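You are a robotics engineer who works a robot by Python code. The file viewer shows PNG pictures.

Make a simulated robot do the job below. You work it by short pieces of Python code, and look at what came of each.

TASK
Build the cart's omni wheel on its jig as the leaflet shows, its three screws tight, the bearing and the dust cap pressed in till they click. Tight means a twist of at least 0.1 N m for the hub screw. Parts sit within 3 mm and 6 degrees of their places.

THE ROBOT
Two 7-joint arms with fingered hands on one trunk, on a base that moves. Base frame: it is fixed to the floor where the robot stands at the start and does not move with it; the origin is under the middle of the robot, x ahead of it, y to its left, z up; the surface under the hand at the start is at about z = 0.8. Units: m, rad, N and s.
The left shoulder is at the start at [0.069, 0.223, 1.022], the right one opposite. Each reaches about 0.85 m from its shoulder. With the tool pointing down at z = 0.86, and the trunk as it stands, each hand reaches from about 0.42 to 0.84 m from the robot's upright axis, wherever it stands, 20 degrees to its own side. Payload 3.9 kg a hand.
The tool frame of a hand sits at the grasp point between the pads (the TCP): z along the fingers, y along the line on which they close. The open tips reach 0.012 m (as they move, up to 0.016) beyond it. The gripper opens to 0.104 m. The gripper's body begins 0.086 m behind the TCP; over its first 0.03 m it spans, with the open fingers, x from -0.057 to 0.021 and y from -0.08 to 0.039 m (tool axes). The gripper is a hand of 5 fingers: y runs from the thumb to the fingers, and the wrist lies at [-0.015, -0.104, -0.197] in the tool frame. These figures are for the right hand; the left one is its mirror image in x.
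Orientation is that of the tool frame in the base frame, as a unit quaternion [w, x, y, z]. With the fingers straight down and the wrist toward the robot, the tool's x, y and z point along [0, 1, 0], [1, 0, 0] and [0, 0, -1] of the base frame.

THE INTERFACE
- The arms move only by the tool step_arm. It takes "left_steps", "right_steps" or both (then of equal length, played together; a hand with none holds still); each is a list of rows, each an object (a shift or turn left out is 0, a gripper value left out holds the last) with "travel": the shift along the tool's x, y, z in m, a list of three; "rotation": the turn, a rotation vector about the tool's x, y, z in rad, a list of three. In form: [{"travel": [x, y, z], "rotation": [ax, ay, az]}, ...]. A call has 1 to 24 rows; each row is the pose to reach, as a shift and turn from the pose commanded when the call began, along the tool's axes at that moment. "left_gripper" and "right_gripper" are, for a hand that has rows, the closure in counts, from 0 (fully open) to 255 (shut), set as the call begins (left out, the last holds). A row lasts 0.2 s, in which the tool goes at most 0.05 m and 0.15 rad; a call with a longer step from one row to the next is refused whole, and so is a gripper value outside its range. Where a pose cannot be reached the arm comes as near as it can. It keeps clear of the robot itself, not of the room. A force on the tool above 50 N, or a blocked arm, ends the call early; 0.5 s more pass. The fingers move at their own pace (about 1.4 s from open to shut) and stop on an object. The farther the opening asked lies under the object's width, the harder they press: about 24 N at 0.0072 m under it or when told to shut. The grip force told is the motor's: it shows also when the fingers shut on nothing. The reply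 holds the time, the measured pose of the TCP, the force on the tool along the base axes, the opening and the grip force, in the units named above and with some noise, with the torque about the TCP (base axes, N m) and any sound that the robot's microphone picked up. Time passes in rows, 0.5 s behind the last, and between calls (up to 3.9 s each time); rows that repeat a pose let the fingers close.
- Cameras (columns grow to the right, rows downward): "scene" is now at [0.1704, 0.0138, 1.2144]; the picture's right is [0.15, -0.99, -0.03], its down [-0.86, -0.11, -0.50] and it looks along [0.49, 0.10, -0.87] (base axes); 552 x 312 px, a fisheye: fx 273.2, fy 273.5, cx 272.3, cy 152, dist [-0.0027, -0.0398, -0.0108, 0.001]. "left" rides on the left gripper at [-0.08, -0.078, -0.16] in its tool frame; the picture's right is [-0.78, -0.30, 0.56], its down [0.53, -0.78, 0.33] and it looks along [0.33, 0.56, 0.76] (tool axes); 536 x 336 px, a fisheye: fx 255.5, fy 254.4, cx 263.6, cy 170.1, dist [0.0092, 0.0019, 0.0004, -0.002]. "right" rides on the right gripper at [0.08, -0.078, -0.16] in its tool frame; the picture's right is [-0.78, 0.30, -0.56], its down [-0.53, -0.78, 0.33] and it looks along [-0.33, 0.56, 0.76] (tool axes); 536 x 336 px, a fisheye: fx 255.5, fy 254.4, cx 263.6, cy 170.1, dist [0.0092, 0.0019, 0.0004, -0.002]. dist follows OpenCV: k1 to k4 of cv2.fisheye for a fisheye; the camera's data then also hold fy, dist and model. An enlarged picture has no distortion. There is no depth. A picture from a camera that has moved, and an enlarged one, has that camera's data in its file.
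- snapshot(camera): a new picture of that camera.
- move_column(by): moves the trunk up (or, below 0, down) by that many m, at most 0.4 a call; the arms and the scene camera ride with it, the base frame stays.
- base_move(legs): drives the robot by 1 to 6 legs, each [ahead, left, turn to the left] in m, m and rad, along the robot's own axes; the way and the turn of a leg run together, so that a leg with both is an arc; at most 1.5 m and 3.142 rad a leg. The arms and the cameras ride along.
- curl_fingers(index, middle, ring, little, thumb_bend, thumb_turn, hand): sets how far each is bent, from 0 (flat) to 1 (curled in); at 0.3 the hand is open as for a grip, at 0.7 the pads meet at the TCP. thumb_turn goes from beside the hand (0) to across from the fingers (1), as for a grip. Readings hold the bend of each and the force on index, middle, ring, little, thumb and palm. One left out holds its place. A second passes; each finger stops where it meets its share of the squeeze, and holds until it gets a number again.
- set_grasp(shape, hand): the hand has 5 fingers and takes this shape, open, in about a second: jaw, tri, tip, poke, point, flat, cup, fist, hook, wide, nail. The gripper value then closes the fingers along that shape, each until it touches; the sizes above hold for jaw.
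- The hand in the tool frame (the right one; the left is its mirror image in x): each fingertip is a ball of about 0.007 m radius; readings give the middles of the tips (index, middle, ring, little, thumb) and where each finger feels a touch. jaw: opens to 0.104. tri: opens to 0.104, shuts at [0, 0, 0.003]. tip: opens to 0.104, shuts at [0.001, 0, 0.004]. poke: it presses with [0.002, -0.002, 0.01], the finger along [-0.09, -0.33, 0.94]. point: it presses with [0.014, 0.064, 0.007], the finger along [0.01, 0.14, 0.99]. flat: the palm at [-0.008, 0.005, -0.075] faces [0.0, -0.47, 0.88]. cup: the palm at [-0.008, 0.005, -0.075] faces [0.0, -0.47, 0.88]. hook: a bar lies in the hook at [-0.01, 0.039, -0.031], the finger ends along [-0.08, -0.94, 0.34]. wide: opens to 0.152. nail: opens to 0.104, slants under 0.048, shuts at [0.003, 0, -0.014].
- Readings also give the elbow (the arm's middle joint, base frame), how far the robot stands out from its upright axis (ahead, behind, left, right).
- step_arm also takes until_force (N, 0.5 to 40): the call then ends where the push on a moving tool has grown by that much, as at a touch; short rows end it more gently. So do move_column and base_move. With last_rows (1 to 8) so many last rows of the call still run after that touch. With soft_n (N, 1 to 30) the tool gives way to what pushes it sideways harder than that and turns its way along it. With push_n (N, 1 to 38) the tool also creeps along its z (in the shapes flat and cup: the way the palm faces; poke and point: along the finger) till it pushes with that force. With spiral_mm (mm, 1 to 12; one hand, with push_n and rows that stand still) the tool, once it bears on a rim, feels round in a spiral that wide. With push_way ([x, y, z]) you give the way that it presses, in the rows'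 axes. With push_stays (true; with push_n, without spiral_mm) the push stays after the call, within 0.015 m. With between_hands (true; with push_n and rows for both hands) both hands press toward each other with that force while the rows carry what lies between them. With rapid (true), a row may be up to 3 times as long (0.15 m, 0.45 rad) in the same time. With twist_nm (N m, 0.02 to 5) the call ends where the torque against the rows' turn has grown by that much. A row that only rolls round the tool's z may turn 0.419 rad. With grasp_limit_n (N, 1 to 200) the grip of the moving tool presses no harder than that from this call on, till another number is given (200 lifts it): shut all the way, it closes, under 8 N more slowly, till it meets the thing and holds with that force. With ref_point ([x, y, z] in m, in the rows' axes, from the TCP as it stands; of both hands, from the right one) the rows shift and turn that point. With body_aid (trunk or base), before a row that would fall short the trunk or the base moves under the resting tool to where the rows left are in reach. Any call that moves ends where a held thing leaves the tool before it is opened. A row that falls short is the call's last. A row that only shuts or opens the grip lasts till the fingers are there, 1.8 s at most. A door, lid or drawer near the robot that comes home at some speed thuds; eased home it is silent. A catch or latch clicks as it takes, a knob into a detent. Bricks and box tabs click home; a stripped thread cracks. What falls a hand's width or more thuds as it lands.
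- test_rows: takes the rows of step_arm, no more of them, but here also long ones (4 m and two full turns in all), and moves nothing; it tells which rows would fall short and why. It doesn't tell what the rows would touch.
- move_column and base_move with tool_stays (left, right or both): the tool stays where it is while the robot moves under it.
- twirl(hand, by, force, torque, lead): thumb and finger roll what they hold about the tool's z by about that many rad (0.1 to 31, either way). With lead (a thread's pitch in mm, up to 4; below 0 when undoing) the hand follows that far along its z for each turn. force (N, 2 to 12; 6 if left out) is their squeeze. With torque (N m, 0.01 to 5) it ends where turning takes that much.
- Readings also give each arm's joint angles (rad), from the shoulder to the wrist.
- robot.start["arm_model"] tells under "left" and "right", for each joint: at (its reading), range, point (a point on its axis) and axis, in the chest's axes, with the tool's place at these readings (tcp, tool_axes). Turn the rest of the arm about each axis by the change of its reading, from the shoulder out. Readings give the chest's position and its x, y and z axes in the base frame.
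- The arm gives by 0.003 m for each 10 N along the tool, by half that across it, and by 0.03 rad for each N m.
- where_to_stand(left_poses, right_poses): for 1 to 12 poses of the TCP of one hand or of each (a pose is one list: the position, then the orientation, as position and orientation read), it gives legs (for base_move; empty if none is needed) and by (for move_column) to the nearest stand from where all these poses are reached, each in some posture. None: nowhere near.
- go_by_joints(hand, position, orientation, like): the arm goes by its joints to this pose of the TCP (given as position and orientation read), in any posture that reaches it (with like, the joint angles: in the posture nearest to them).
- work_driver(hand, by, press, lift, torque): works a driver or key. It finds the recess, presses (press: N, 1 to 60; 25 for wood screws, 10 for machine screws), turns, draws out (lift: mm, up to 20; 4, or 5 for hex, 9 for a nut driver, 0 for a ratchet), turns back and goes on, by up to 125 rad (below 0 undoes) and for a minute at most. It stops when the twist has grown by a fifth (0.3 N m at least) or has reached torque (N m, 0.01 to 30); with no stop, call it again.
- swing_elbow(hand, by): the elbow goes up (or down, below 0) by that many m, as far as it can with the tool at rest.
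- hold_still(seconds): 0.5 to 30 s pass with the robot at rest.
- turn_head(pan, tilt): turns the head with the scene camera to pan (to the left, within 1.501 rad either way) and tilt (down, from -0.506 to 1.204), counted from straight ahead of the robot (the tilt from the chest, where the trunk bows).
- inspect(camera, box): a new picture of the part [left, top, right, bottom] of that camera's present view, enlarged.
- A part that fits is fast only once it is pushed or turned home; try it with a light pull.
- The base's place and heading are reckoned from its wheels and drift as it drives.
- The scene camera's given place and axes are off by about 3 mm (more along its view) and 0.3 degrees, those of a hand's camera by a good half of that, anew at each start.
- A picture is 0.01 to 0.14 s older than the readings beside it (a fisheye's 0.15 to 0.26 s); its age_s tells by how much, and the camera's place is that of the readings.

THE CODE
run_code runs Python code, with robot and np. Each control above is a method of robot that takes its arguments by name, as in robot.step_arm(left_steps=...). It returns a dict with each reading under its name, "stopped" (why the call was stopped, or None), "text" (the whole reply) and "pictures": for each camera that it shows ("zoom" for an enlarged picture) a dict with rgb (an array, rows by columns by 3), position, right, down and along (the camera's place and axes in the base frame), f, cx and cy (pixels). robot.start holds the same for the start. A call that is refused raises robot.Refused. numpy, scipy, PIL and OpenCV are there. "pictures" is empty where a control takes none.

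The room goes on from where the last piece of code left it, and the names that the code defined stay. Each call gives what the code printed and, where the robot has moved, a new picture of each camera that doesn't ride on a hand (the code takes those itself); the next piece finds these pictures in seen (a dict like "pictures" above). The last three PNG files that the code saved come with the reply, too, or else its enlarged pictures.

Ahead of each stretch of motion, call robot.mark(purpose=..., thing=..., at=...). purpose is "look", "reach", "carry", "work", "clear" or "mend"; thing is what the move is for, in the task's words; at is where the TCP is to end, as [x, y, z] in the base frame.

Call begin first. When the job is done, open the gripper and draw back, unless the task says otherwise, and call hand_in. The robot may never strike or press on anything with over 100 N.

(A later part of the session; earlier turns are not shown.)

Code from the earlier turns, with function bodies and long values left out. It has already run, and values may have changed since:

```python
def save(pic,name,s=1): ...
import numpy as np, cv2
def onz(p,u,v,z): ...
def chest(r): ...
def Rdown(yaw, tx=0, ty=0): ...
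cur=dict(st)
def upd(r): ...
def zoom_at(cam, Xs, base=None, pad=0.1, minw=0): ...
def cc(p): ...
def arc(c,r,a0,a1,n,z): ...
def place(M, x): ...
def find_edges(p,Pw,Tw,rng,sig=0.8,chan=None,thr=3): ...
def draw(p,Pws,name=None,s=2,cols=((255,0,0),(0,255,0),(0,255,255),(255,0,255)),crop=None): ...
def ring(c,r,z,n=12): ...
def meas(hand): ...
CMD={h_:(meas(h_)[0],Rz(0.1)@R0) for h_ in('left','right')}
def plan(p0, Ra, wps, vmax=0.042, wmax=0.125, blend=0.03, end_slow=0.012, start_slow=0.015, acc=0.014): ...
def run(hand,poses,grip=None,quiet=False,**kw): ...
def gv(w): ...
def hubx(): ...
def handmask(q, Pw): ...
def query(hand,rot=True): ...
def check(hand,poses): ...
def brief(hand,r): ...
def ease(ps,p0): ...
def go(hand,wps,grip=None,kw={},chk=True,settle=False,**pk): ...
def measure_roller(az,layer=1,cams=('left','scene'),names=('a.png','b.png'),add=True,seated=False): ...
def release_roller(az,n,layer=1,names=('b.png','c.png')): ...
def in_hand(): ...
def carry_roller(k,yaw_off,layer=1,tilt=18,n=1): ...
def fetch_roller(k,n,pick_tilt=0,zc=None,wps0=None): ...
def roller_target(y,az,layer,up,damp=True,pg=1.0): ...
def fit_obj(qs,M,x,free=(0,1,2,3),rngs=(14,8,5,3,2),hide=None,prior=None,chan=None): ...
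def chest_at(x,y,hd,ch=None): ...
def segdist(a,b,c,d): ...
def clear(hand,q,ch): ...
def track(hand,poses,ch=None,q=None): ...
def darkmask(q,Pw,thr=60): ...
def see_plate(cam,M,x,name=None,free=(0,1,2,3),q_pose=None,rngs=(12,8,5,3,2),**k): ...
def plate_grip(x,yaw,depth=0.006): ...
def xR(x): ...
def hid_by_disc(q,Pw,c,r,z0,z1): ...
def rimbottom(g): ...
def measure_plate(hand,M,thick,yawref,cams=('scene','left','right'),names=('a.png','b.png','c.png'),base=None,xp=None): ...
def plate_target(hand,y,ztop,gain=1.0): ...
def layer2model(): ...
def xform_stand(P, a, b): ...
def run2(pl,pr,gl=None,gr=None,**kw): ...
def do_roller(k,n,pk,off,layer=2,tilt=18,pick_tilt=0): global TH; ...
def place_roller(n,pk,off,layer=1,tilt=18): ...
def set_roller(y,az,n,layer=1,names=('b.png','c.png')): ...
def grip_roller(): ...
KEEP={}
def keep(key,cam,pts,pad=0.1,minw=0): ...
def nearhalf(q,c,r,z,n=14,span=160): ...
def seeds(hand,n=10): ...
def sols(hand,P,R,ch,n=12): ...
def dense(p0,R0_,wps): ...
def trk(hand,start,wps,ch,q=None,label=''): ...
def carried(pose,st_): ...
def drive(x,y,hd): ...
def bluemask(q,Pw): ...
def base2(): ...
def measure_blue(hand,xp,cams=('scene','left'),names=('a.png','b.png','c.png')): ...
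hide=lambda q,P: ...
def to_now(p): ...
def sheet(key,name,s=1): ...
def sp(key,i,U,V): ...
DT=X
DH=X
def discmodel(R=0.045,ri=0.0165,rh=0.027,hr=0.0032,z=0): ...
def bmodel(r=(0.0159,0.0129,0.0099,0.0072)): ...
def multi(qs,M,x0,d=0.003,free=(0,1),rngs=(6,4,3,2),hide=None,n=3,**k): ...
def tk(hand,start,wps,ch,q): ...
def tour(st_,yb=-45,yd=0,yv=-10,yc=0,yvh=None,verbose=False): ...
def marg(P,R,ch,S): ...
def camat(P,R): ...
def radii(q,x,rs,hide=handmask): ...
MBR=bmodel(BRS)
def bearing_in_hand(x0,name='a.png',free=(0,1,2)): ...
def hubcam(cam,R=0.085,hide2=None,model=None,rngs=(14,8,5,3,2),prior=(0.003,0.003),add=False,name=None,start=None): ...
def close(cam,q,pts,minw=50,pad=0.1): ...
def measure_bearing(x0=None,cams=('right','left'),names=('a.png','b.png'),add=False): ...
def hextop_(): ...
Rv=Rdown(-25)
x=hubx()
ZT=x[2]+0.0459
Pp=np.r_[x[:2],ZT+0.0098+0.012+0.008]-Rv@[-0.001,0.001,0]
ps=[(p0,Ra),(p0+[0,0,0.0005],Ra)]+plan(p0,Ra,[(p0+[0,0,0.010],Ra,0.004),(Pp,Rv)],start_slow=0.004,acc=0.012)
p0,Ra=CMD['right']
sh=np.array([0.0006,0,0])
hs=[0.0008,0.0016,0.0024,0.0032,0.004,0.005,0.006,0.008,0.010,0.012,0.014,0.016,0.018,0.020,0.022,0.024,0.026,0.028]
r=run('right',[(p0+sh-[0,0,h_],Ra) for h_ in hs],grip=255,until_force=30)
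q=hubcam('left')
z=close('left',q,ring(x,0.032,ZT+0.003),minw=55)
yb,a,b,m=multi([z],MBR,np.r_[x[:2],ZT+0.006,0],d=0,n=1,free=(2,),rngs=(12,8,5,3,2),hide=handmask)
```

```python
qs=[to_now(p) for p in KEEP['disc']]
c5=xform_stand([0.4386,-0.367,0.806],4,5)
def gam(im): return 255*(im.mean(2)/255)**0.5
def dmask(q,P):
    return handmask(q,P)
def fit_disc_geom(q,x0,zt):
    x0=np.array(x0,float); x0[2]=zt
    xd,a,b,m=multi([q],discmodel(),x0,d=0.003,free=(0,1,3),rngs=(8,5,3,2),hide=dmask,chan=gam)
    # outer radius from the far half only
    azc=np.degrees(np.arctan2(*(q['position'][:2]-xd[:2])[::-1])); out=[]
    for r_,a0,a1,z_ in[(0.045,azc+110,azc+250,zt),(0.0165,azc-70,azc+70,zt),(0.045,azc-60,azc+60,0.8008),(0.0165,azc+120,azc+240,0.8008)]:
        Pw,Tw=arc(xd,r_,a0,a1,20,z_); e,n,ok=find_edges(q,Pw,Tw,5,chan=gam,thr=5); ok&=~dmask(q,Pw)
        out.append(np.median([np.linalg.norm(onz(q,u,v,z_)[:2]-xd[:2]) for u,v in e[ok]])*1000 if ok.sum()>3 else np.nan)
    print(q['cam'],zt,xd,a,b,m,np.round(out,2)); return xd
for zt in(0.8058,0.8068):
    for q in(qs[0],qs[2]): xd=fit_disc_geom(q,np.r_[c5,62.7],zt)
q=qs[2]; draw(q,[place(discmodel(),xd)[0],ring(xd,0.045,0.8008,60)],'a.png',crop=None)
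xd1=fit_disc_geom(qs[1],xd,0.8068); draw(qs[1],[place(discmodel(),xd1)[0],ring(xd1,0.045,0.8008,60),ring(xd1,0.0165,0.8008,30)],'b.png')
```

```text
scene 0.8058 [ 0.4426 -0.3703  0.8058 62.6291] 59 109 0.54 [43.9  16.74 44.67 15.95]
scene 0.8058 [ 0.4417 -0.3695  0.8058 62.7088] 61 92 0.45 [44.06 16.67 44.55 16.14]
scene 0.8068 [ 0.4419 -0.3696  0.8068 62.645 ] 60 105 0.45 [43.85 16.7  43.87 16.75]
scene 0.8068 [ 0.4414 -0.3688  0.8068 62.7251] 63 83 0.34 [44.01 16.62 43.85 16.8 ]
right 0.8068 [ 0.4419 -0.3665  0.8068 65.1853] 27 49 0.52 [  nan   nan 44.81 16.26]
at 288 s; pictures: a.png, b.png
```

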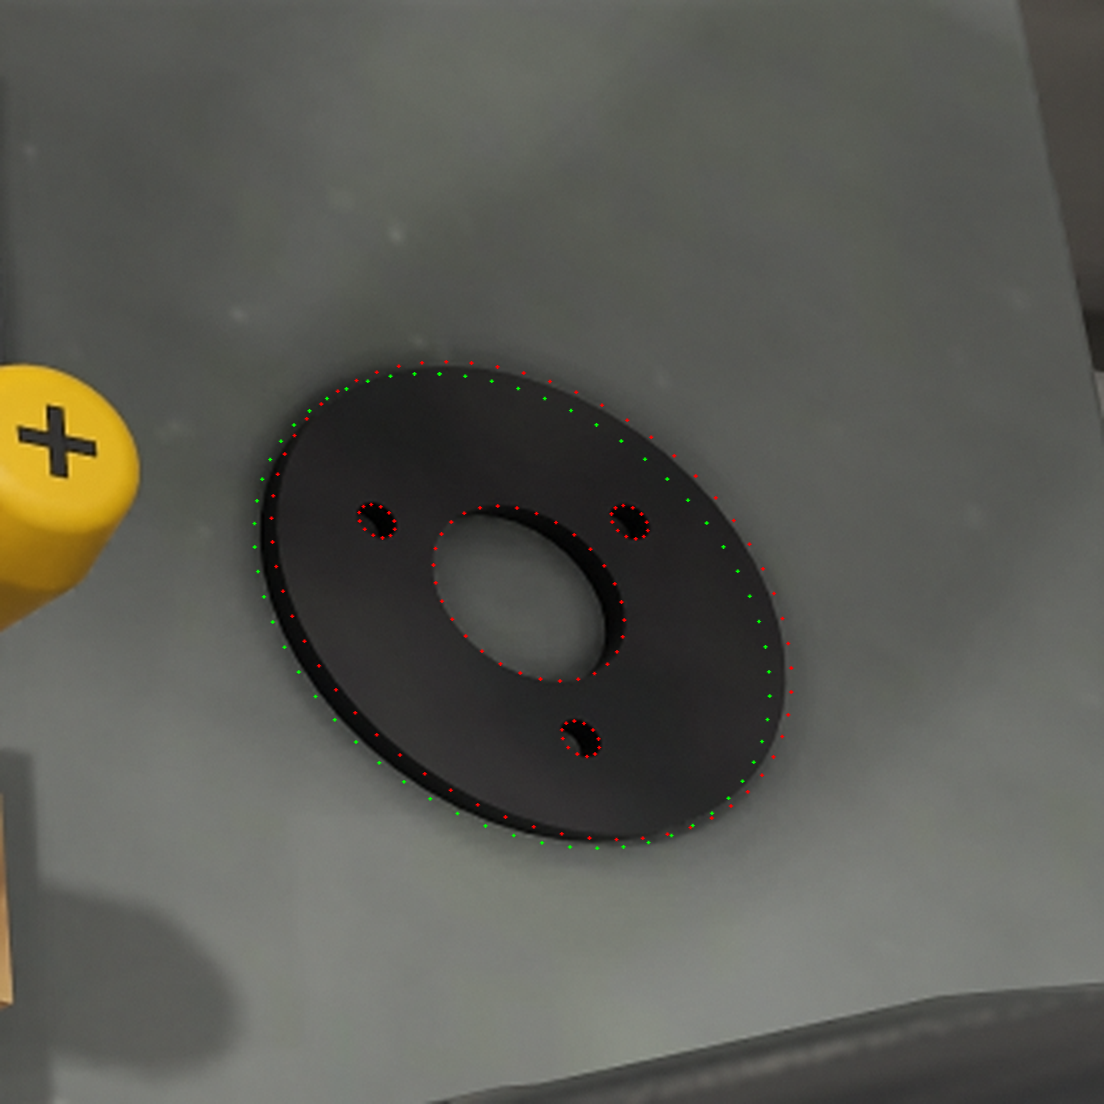

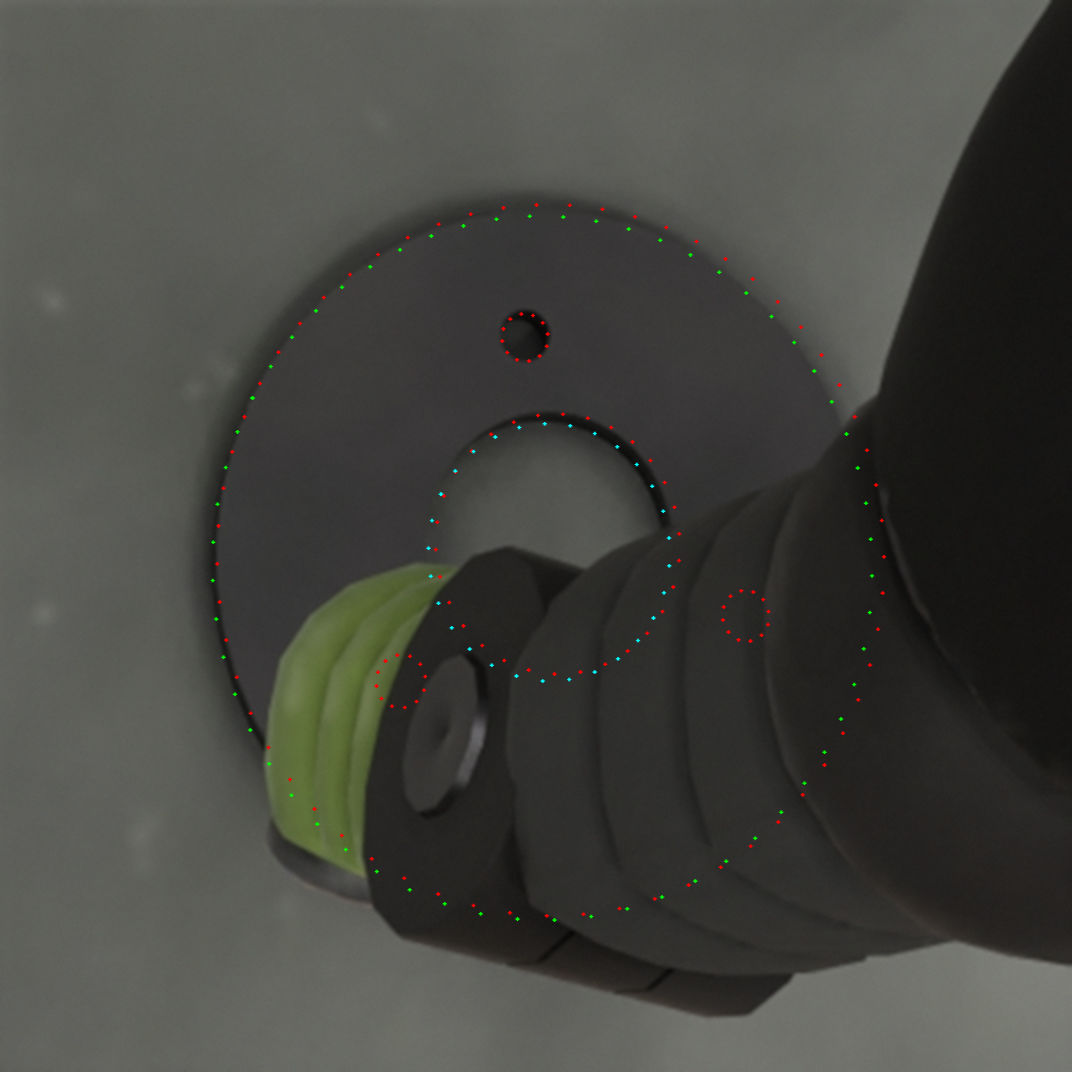

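```python
MD=discmodel(0.044,0.0167,0.027,0.0033); XD=np.array([0.4416,-0.3685,0.8068,62.7])
DT5=xform_stand(DT,4,5); DH5=xform_stand(DH,4,5); YH5=xform_stand([0.3895,-0.178,0.869],4,5); print(DT5,DH5,YH5)
DRV=[(np.r_[DH5[:2],0.86],np.r_[DT5[:2],1.015],0.028),(np.r_[YH5[:2],0.86],np.r_[YH5[:2],0.985],0.017)]
print(cur['right_joint angles'],CMD['right'][0],query('right')[0])
ywD=-45; Rd=Rdown(ywD); Pd=np.r_[XD[:2],0.8008+0.0115]; p0,Ra=CMD['right']
wpsD=[(p0+[0,0,0.04],Ra,0.015),(np.array([0.53,0.03,0.97]),Rdown(-28),0.05),(np.array([0.545,-0.2,0.97]),Rdown(-35),0.06),(Pd+[0.025,-0.015,0.085],Rd,0.04),(Pd+[0,0,0.022],Rd)]
o=track('right',dense(p0,Ra,wpsD)); 
for a,ps_ in zip(o,dense(p0,Ra,wpsD)): print(np.round(ps_[0],3),np.round(a[0],2),round(a[1],4),round(a[2],2),round(a[3],3))
```

```text
[ 0.403  -0.095   1.0257] [ 0.4045 -0.095   0.8695] [ 0.3912 -0.1795  0.869 ]
[1.246, -0.035, -1.674, 1.285, -2.489, 1.606, -1.213] [0.4338 0.148  0.8822] [0.4333 0.1478 0.882 ]
[0.434 0.148 0.912] [ 1.27 -0.04 -1.65  1.29 -2.46  1.63 -1.23] 0.0 0.36 0.103
[0.445 0.134 0.928] [ 1.3   0.   -1.63  1.32 -2.44  1.64 -1.26] 0.0 0.36 0.104
[0.463 0.112 0.937] [ 1.32  0.06 -1.62  1.33 -2.42  1.63 -1.29] 0.0 0.38 0.101
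[0.481 0.09  0.946] [ 1.34  0.11 -1.61  1.33 -2.41  1.61 -1.33] 0.0 0.4 0.099
[0.499 0.068 0.955] [ 1.36  0.16 -1.6   1.32 -2.4   1.58 -1.38] 0.0 0.43 0.097
[0.515 0.045 0.962] [ 1.37  0.21 -1.59  1.32 -2.39  1.56 -1.42] 0.0 0.45 0.086
[0.526 0.02  0.967] [ 1.38  0.26 -1.58  1.33 -2.38  1.54 -1.44] 0.0 0.47 0.074
[ 0.532 -0.008  0.97 ] [ 1.39  0.33 -1.58  1.36 -2.37  1.53 -1.46] 0.0 0.48 0.06
[ 0.534 -0.037  0.97 ] [ 1.39  0.4  -1.58  1.4  -2.37  1.52 -1.47] 0.0 0.49 0.047
[ 0.536 -0.067  0.97 ] [ 1.39  0.47 -1.57  1.44 -2.37  1.5  -1.48] 0.0 0.49 0.038
[ 0.538 -0.096  0.97 ] [ 1.38  0.54 -1.57  1.46 -2.37  1.48 -1.5 ] 0.0 0.49 0.035
[ 0.54  -0.126  0.97 ] [ 1.38  0.6  -1.57  1.48 -2.37  1.46 -1.52] 0.0 0.5 0.039
[ 0.542 -0.155  0.97 ] [ 1.38  0.66 -1.57  1.49 -2.36  1.43 -1.55] 0.0 0.5 0.048
[ 0.54  -0.184  0.967] [ 1.38  0.72 -1.57  1.5  -2.36  1.4  -1.56] 0.0 0.5 0.058
[ 0.536 -0.212  0.962] [ 1.36  0.79 -1.57  1.52 -2.37  1.38 -1.57] 0.0 0.5 0.068
[ 0.528 -0.238  0.954] [ 1.35  0.85 -1.58  1.55 -2.37  1.35 -1.57] 0.0 0.49 0.065
[ 0.518 -0.264  0.945] [ 1.33  0.91 -1.58  1.57 -2.38  1.33 -1.56] 0.0 0.48 0.064
[ 0.507 -0.29   0.934] [ 1.3   0.97 -1.59  1.59 -2.4   1.3  -1.55] 0.0 0.47 0.066
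[ 0.496 -0.315  0.924] [ 1.28  1.02 -1.6   1.6  -2.41  1.26 -1.54] 0.0 0.45 0.074
[ 0.485 -0.341  0.914] [ 1.26  1.08 -1.6   1.61 -2.42  1.22 -1.53] 0.0 0.44 0.085
[ 0.474 -0.365  0.903] [ 1.23  1.12 -1.61  1.61 -2.43  1.18 -1.52] 0.0 0.43 0.087
[ 0.463 -0.377  0.886] [ 1.2   1.14 -1.62  1.6  -2.45  1.14 -1.48] 0.0 0.41 0.08
[ 0.452 -0.375  0.861] [ 1.15  1.14 -1.64  1.6  -2.5   1.11 -1.43] 0.0 0.36 0.063
[ 0.442 -0.368  0.834] [ 1.1   1.12 -1.66  1.6  -2.55  1.09 -1.36] 0.0 0.31 0.046
at 288 s; pictures: scene
```

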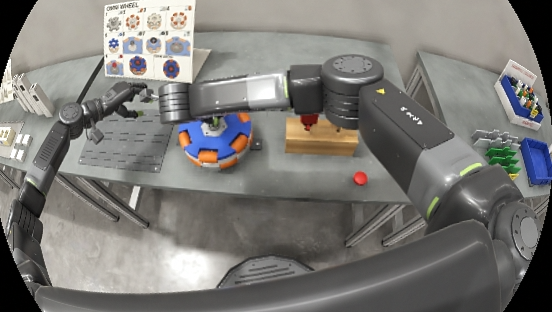

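```python
wpsD=[(p0+[0,0,0.042],Ra,0.015),(np.array([0.54,0.03,0.975]),Rdown(-28),0.05),(np.array([0.56,-0.2,0.975]),Rdown(-35),0.06),(Pd+[0.025,-0.015,0.085],Rd,0.04),(Pd+[0,0,0.02],Rd)]
robot.mark(purpose='reach',thing='black disc',at=Pd.tolist())
r=go('right',wpsD,grip=0,start_slow=0.016,end_slow=0.008,acc=0.012,settle=True)
print(cur['right_joint angles'],cur['right_fingertips'],clear('right',np.array(cur['right_joint angles']),chest(cur)))
def disc_in_hand(x0,name='a.png',free=(0,1,2,3),d=0.003):
    z=zoom_at('right',ring(x0,0.065,x0[2]),minw=60,pad=0); q=cc(z); x0=np.r_[x0,0,0][:6]
    xd,a,b,m=multi([q],MD,x0,d=d,free=(0,1,3),rngs=(10,6,4,2),hide=handmask,chan=gam)
    xd,a,b,m=fit_obj([q],MD,xd,free=free,rngs=(4,3,2),hide=handmask,chan=gam)
    P_,R_=meas('right'); print('disc',xd,a,b,m,'in tool mm',np.round(R_.T@(xd[:3]-P_)*1000,1)); draw(q,[place(MD,xd)[0]],name); return xd
xd=disc_in_hand(XD)
q=hubcam('left'); z=close('left',q,ring(x,0.032,ZT+0.003),minw=55)
yb,a,b,m=fit_obj([z],MBR,np.r_[x[:2],ZT+0.006,0,0,0],free=(2,4,5),rngs=(8,5,3,2)); print((yb[2]-ZT)*1000,np.degrees(yb[4:]),a,b,m); draw(z,[place(MBR,yb)[0]],'b.png')
```

```text
right t 293.0 pos [ 0.4421 -0.3695  0.8325] err [ 0.5 -1.   0.2] [1. 3. 0.] F [0.3, -0.4, -0.6] w 0.1023 ff [0.1, 0.0, 0.0, 0.0, 0.1, 0.0] 
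[1.066, 1.122, -1.63, 1.602, -2.566, 1.089, -1.361] [[0.0097, 0.058, 0.0034], [-0.0078, 0.0594, 0.0036], [-0.0248, -0.0074, -0.0557], [-0.0366, -0.0084, -0.0621], [-0.0004, -0.0595, 0.0019]] 0.048161373307681735
disc [ 0.4407 -0.3667  0.807  62.6213  0.      0.    ] 89 97 0.18 in tool mm [ 1.  -2.8 25.5]
left hub fit 220 267 0.1 shift mm [-1.02  0.15 -1.21] rot mrad [ 1.8 -0.4 -0.3]
5.908017459343773 [-0.1008  0.1404] 96 102 0.19
at 293 s; pictures: scene, a.png, b.png
```

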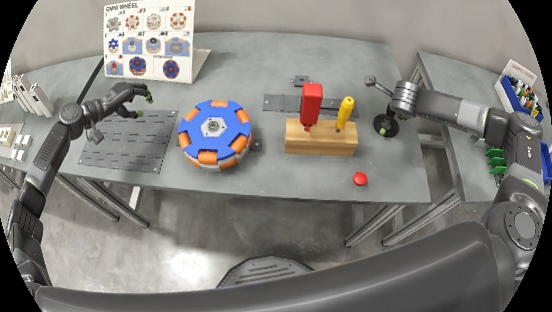

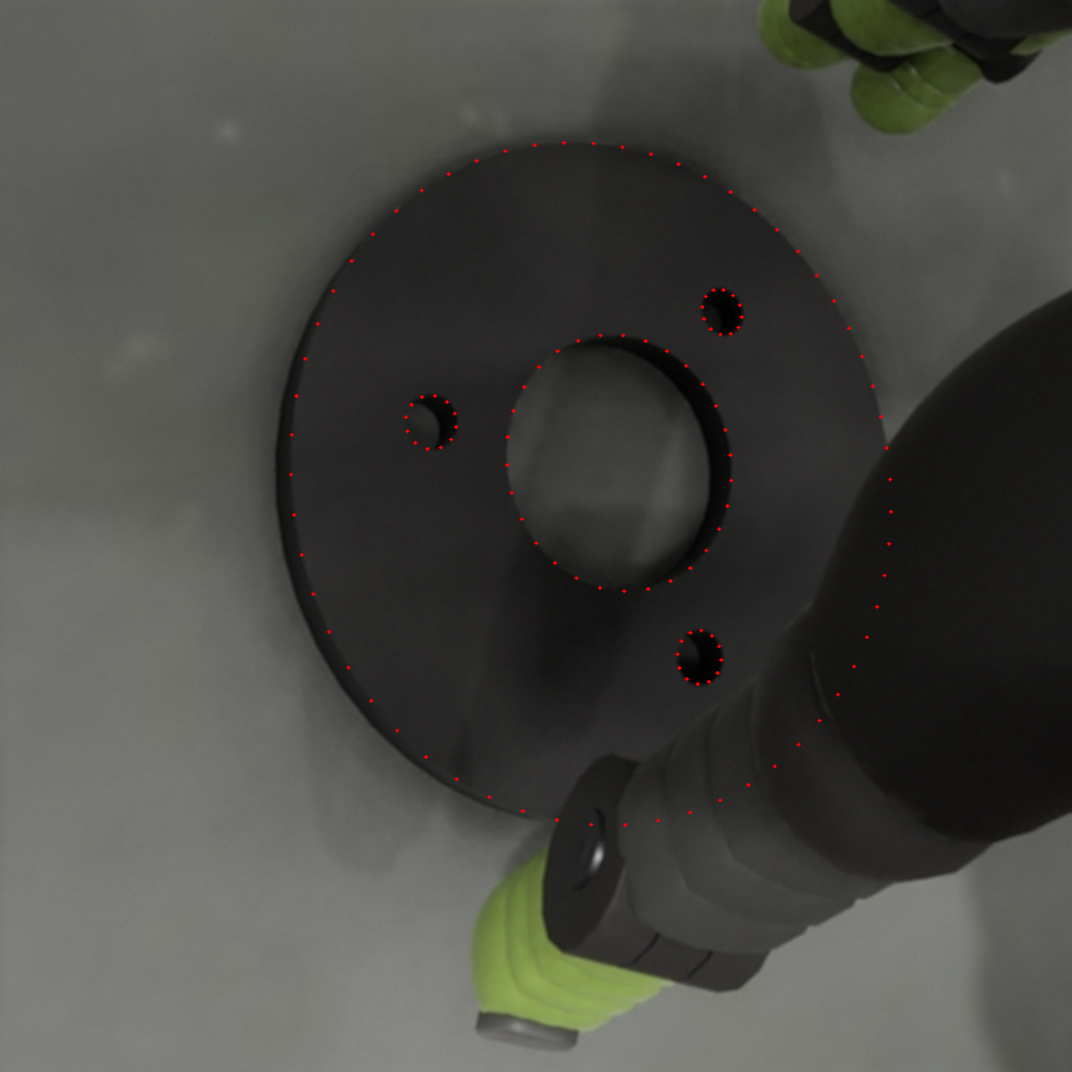

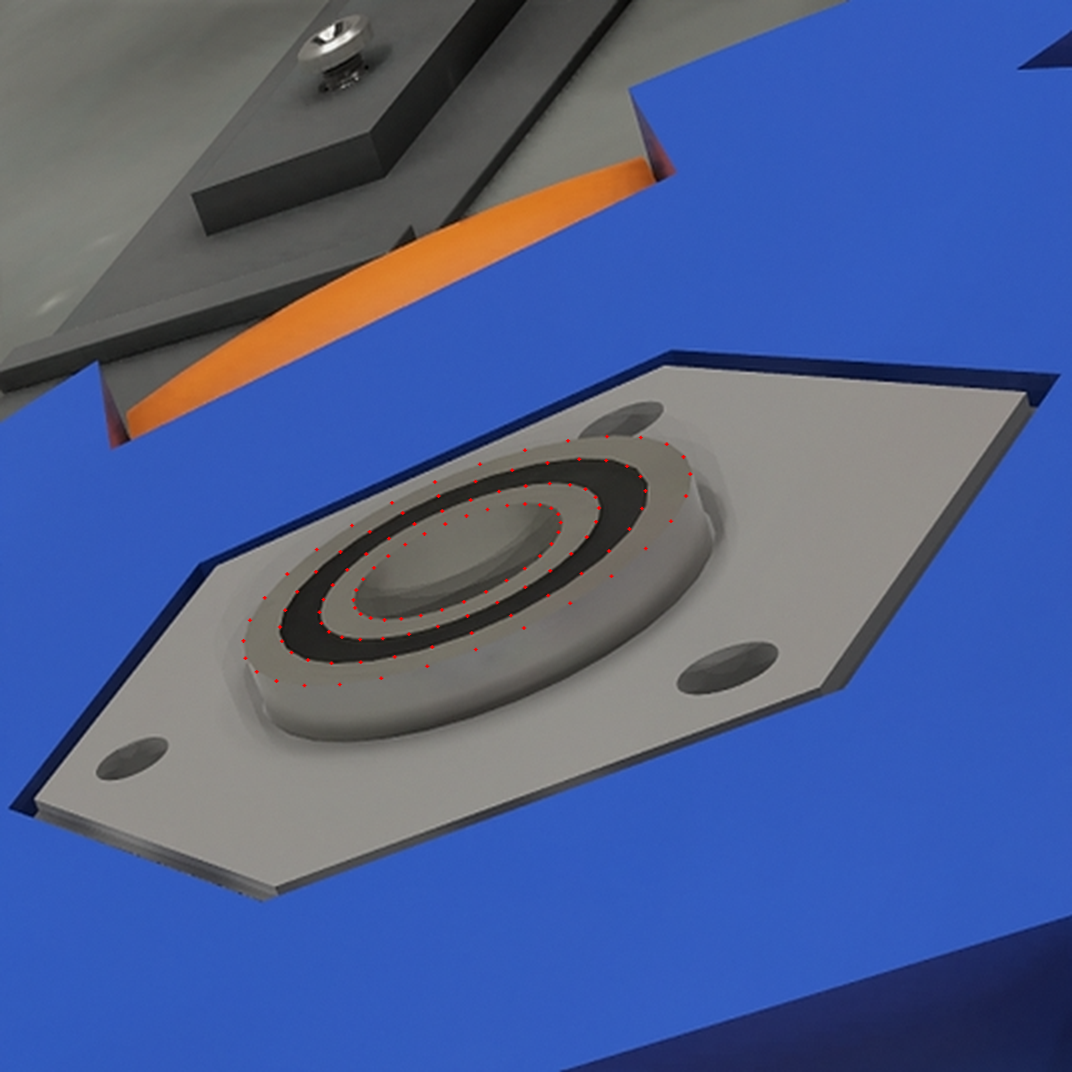

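```python
Rd2=Rdown(ywD,-0.8); p0,Ra=CMD['right']; Pd2=np.r_[xd[:2]+[-0.0002,0.0004],0.8112]
r=run('right',[(Pd2+[0,0,h_],Rd2) for h_ in(0.016,0.011,0.007,0.004,0.002,0.0005,-0.001,-0.0025,-0.004)],until_force=2.5)
if r['stopped']: CMD['right']=query('right')
print([l for l in r['text'].split('\n') if 'touch' in l])
r=run('right',[CMD['right']]*5,grip=255,grasp_limit_n=8,push_n=3); CMD['right']=query('right')
print(cur['right_fingertips'],cur['right_finger_force'],[l for l in r['text'].split('\n') if 'touch' in l])
xd=disc_in_hand(xd,d=0.002)
```

```text
right t 295.4 pos [ 0.4413 -0.3654  0.8106] err [0. 0. 0.] [ 0.  2. -1.] F [-0.2, -0.2, 0.6] w 0.1023 ff [0.0, 1.1, 0.0, 0.0, 0.0, 0.1] STOP:stopped in row 9 (right hand): the force on the tool changed by as much as was asked; the commanded pose now lies on the row's line, as far along as t
['right_touch: [-, [-0.0105, 0.0623, 0.0122], -, -, -]']
right t 297.8 pos [ 0.4406 -0.3664  0.8124] err [0. 0. 0.] [ 3.  0. -1.] F [0.0, 0.0, 3.2] w 0.0812 ff [3.1, 4.0, 0.0, 0.0, 8.1, 0.0] 
[[0.009, 0.0458, 0.0042], [-0.0089, 0.047, 0.0041], [-0.0248, -0.0074, -0.0629], [-0.0359, -0.0071, -0.0686], [0.0008, -0.0483, 0.0031]] 8.2 ['right_touch: [[0.0094, 0.041, 0.006], [-0.0099, 0.042, 0.0057], -, -, [0.0002, -0.0449, 0.0048]]']
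disc [ 0.438  -0.3663  0.8057 62.7481  0.      0.    ] 69 75 0.21 in tool mm [-1.8 -2.   6.7]
at 298 s; pictures: scene, a.png
```

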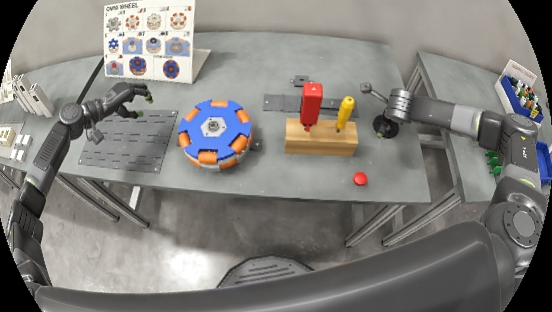

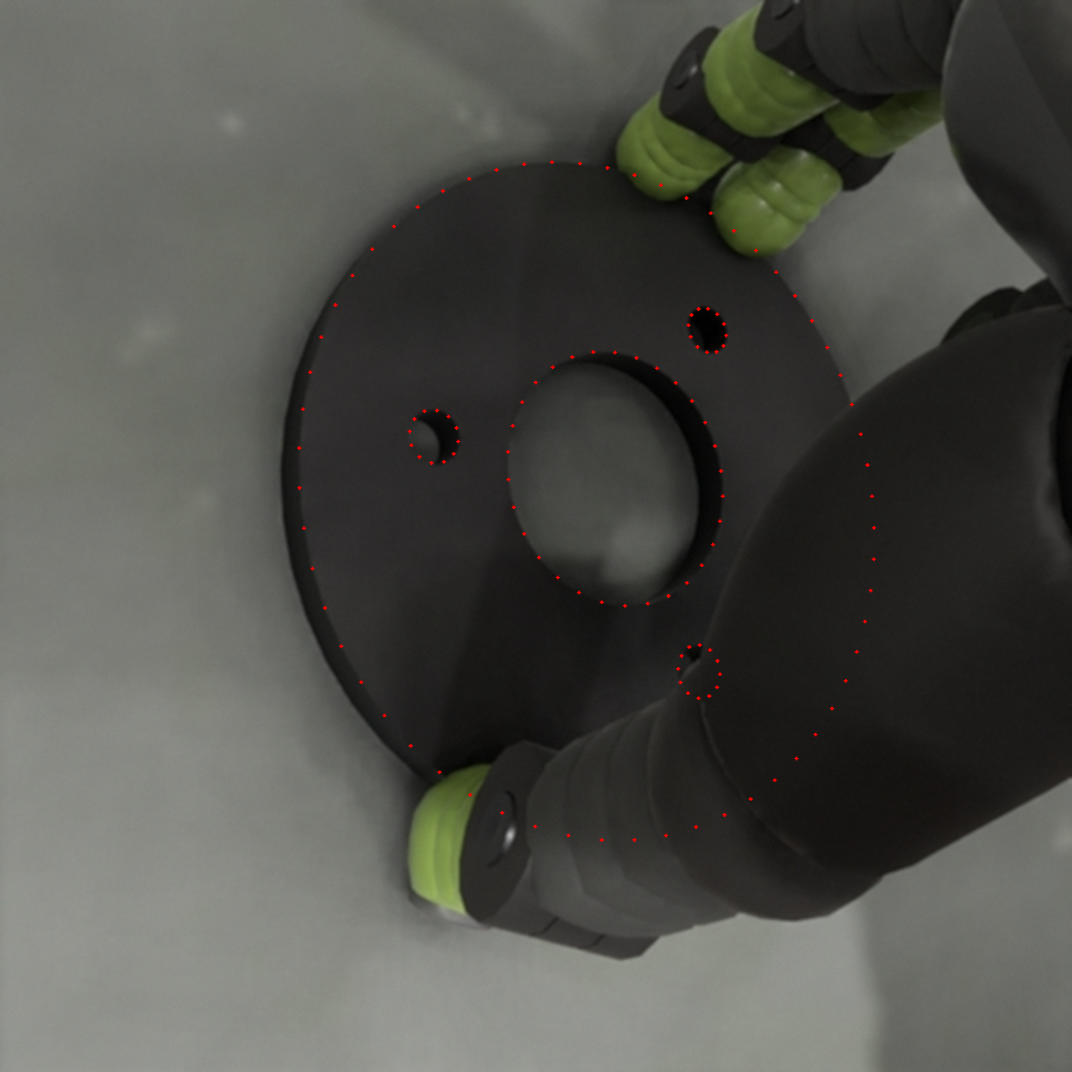

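```python
P_,R_=meas('right'); DHd=R_.T@(xd[:3]-P_); p0,Ra=CMD['right']
robot.mark(purpose='carry',thing='black disc',at=[*map(float,x[:2]),0.893])
r=run('right',[(p0+[0,0,h_],Ra) for h_ in(0.002,0.006,0.011,0.015,0.0165,0.017)])
print(cur['right_fingertips'],cur['right_finger_force'],[l for l in r['text'].split('\n') if 'touch' in l])
P_,R_=meas('right'); xd=disc_in_hand(np.r_[P_+R_@DHd,xd[3]],d=0.002,free=range(6)); print(np.degrees(xd[4:]))
```

```text
right t 299.1 pos [ 0.4423 -0.3665  0.8189] err [0. 0. 0.] [ 2.  3. -1.] F [0.4, -0.4, 0.3] w 0.0498 ff [0.1, 0.0, 0.1, 0.0, 0.0, 0.1] STOP:stopped in row 5 (right hand): the held thing left the tool; the commanded pose is now the measured one
[[0.007, 0.0333, 0.0043], [-0.0092, 0.0326, 0.003], [-0.0247, -0.005, -0.0644], [-0.0361, -0.006, -0.0697], [-0.0006, -0.0286, 0.0029]] 8.7 []
disc [ 0.44   -0.3677  0.8066 63.7386 -0.0861  0.0004] 47 58 0.28 in tool mm [-2.5 -0.9 12.3]
[-4.9328  0.0247]
at 301 s; pictures: scene, a.png
```

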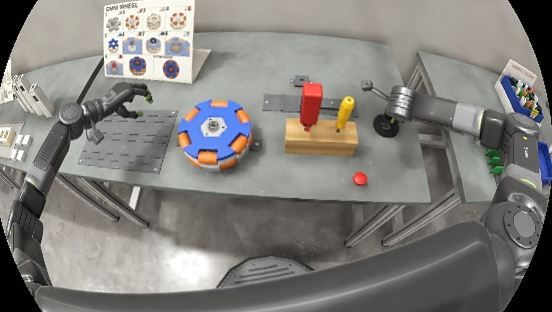

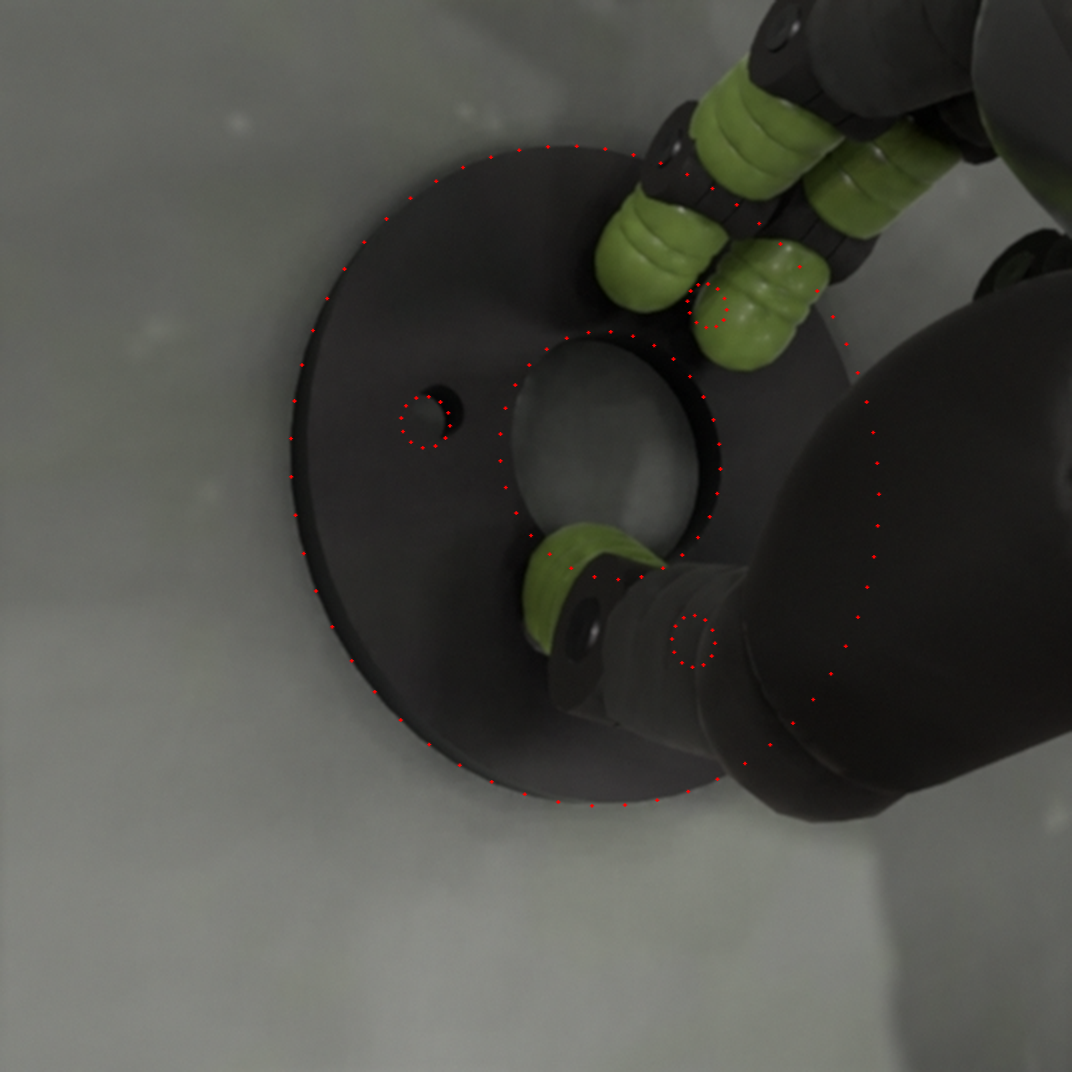

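```python
CMD['right']=query('right'); p0,Ra=CMD['right']
xd=disc_in_hand(np.r_[0.4395,-0.3665,0.8068,62.7],d=0.002,free=(0,1,3))
Rd=Rdown(-45); Pw_=np.r_[xd[:2],0.838]+0.0303*Rd[:,1]
robot.mark(purpose='mend',thing='black disc',at=(Pw_-[0,0,0.035]).tolist())
r=go('right',[(p0+[0,0,0.012],Ra,0.006),(Pw_,Rd)],grip=gv(0.06),start_slow=0.008,end_slow=0.008,chk=False)
r=upd(robot.set_grasp(shape='nail',hand='right')); print(cur['right_fingertips'],cur['right_grip_width'])
save(robot.snapshot(camera='right')['pictures']['right'],'b.png',2)
```

```text
disc [ 0.4401 -0.3685  0.8068 62.2997  0.      0.    ] 48 54 0.19 in tool mm [-2.9 -0.3 12.1]
right t 302.2 pos [ 0.4662 -0.3943  0.8427] err [ 4.7 -4.4  4.7] [ 1.  3. -1.] F [0.1, 0.3, 0.1] w 0.0587 ff [0.0, 0.0, 0.1, 0.0, 0.0, 0.0] 
[[0.0015, 0.0583, 0.0022], [-0.0085, -0.0047, -0.043], [-0.0252, -0.0066, -0.0543], [-0.0363, -0.0092, -0.0617], [0.0008, -0.0593, 0.002]] 0.0917
at 303 s; pictures: scene, a.png, b.png
```

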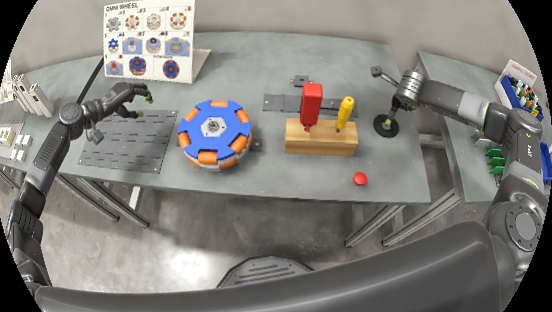

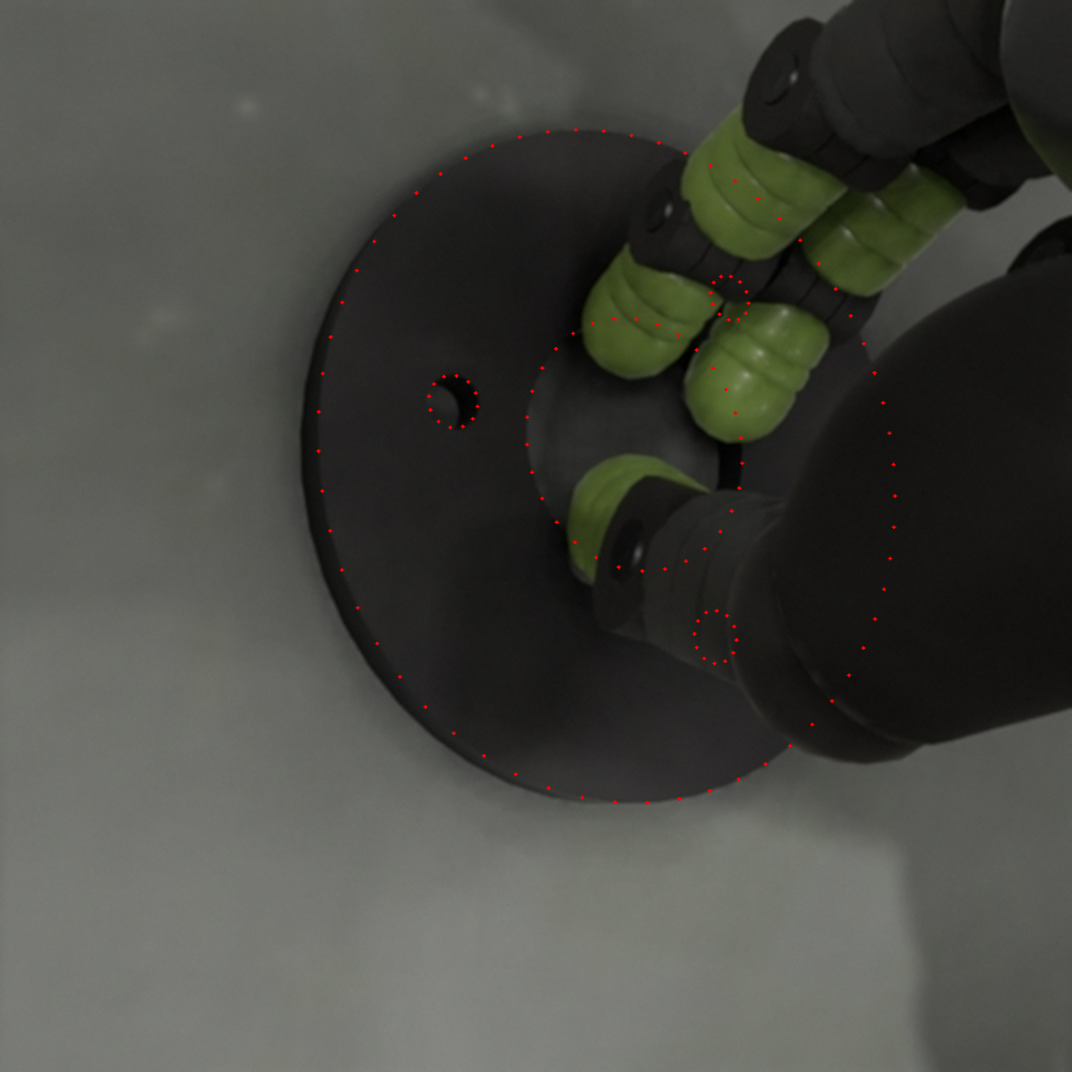

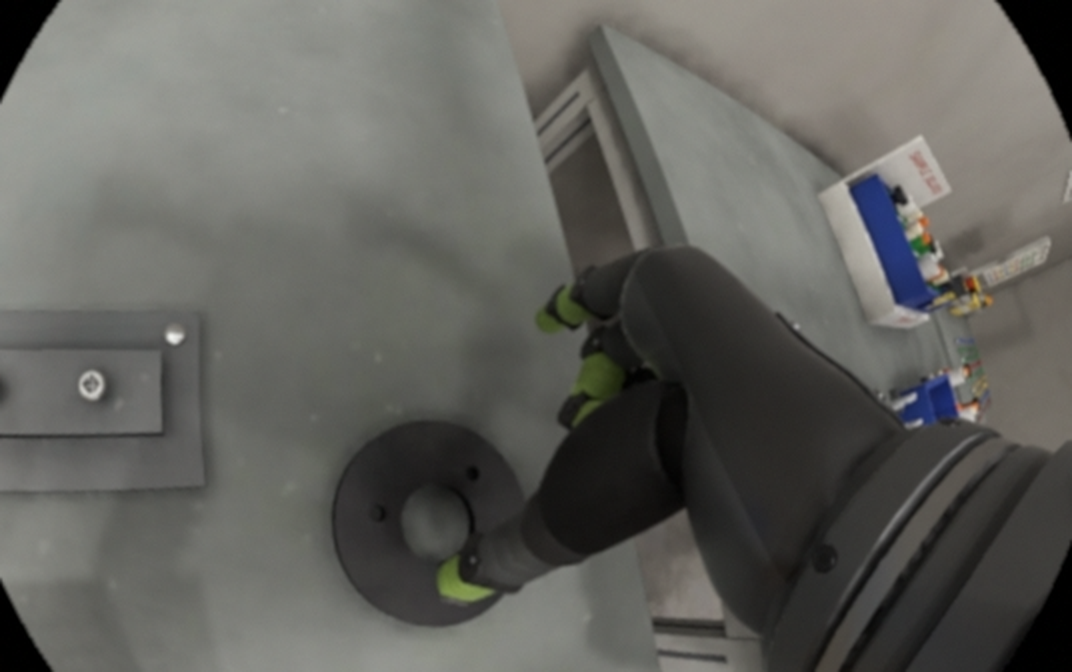

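```python
print(meas('right')[0],CMD['right'][0]); CMD['right']=query('right'); print(CMD['right'][0])
p0,Ra=CMD['right']; P1=Pw_-[0,0,0.010]
r=run('right',[(p0+t*(P1-p0),Rd) for t in(0.1,0.3,0.55,0.8,0.95,1,1)],grip=gv(0.038),grasp_limit_n=6)
print(cur['right_fingertips'],cur['right_bend'])
xd=disc_in_hand(xd,d=0.002,free=(0,1,2,3))
P_,R_=meas('right'); save(zoom_at('scene',ring(P_,0.05,P_[2]),minw=40),'b.png',2)
save(zoom_at('right',ring(P_,0.04,P_[2]+0.005),minw=60),'c.png',2)
```

```text
[ 0.4663 -0.394   0.8428] [ 0.4615 -0.3899  0.838 ]
[ 0.467  -0.3967  0.8428]
right t 305.3 pos [ 0.4597 -0.3889  0.8264] err [-1.8  1.  -1.6] [1. 3. 3.] F [-0.5, -0.3, 0.3] w 0.0406 ff [0.0, 0.0, 0.0, 0.0, 0.0, 0.0] 
[[0.0018, 0.0257, -0.0137], [-0.0083, -0.0037, -0.0475], [-0.0252, -0.0066, -0.0543], [-0.0363, -0.0092, -0.0617], [0.0005, -0.0289, -0.0147]] [0.66, 0.93, 0.95, 0.96, 0.41, 1.0]
disc [ 0.4386 -0.3678  0.8068 62.4623  0.      0.    ] 83 96 0.17 in tool mm [  0.2 -29.8  19.6]
at 305 s; pictures: scene, a.png, b.png, c.png
```

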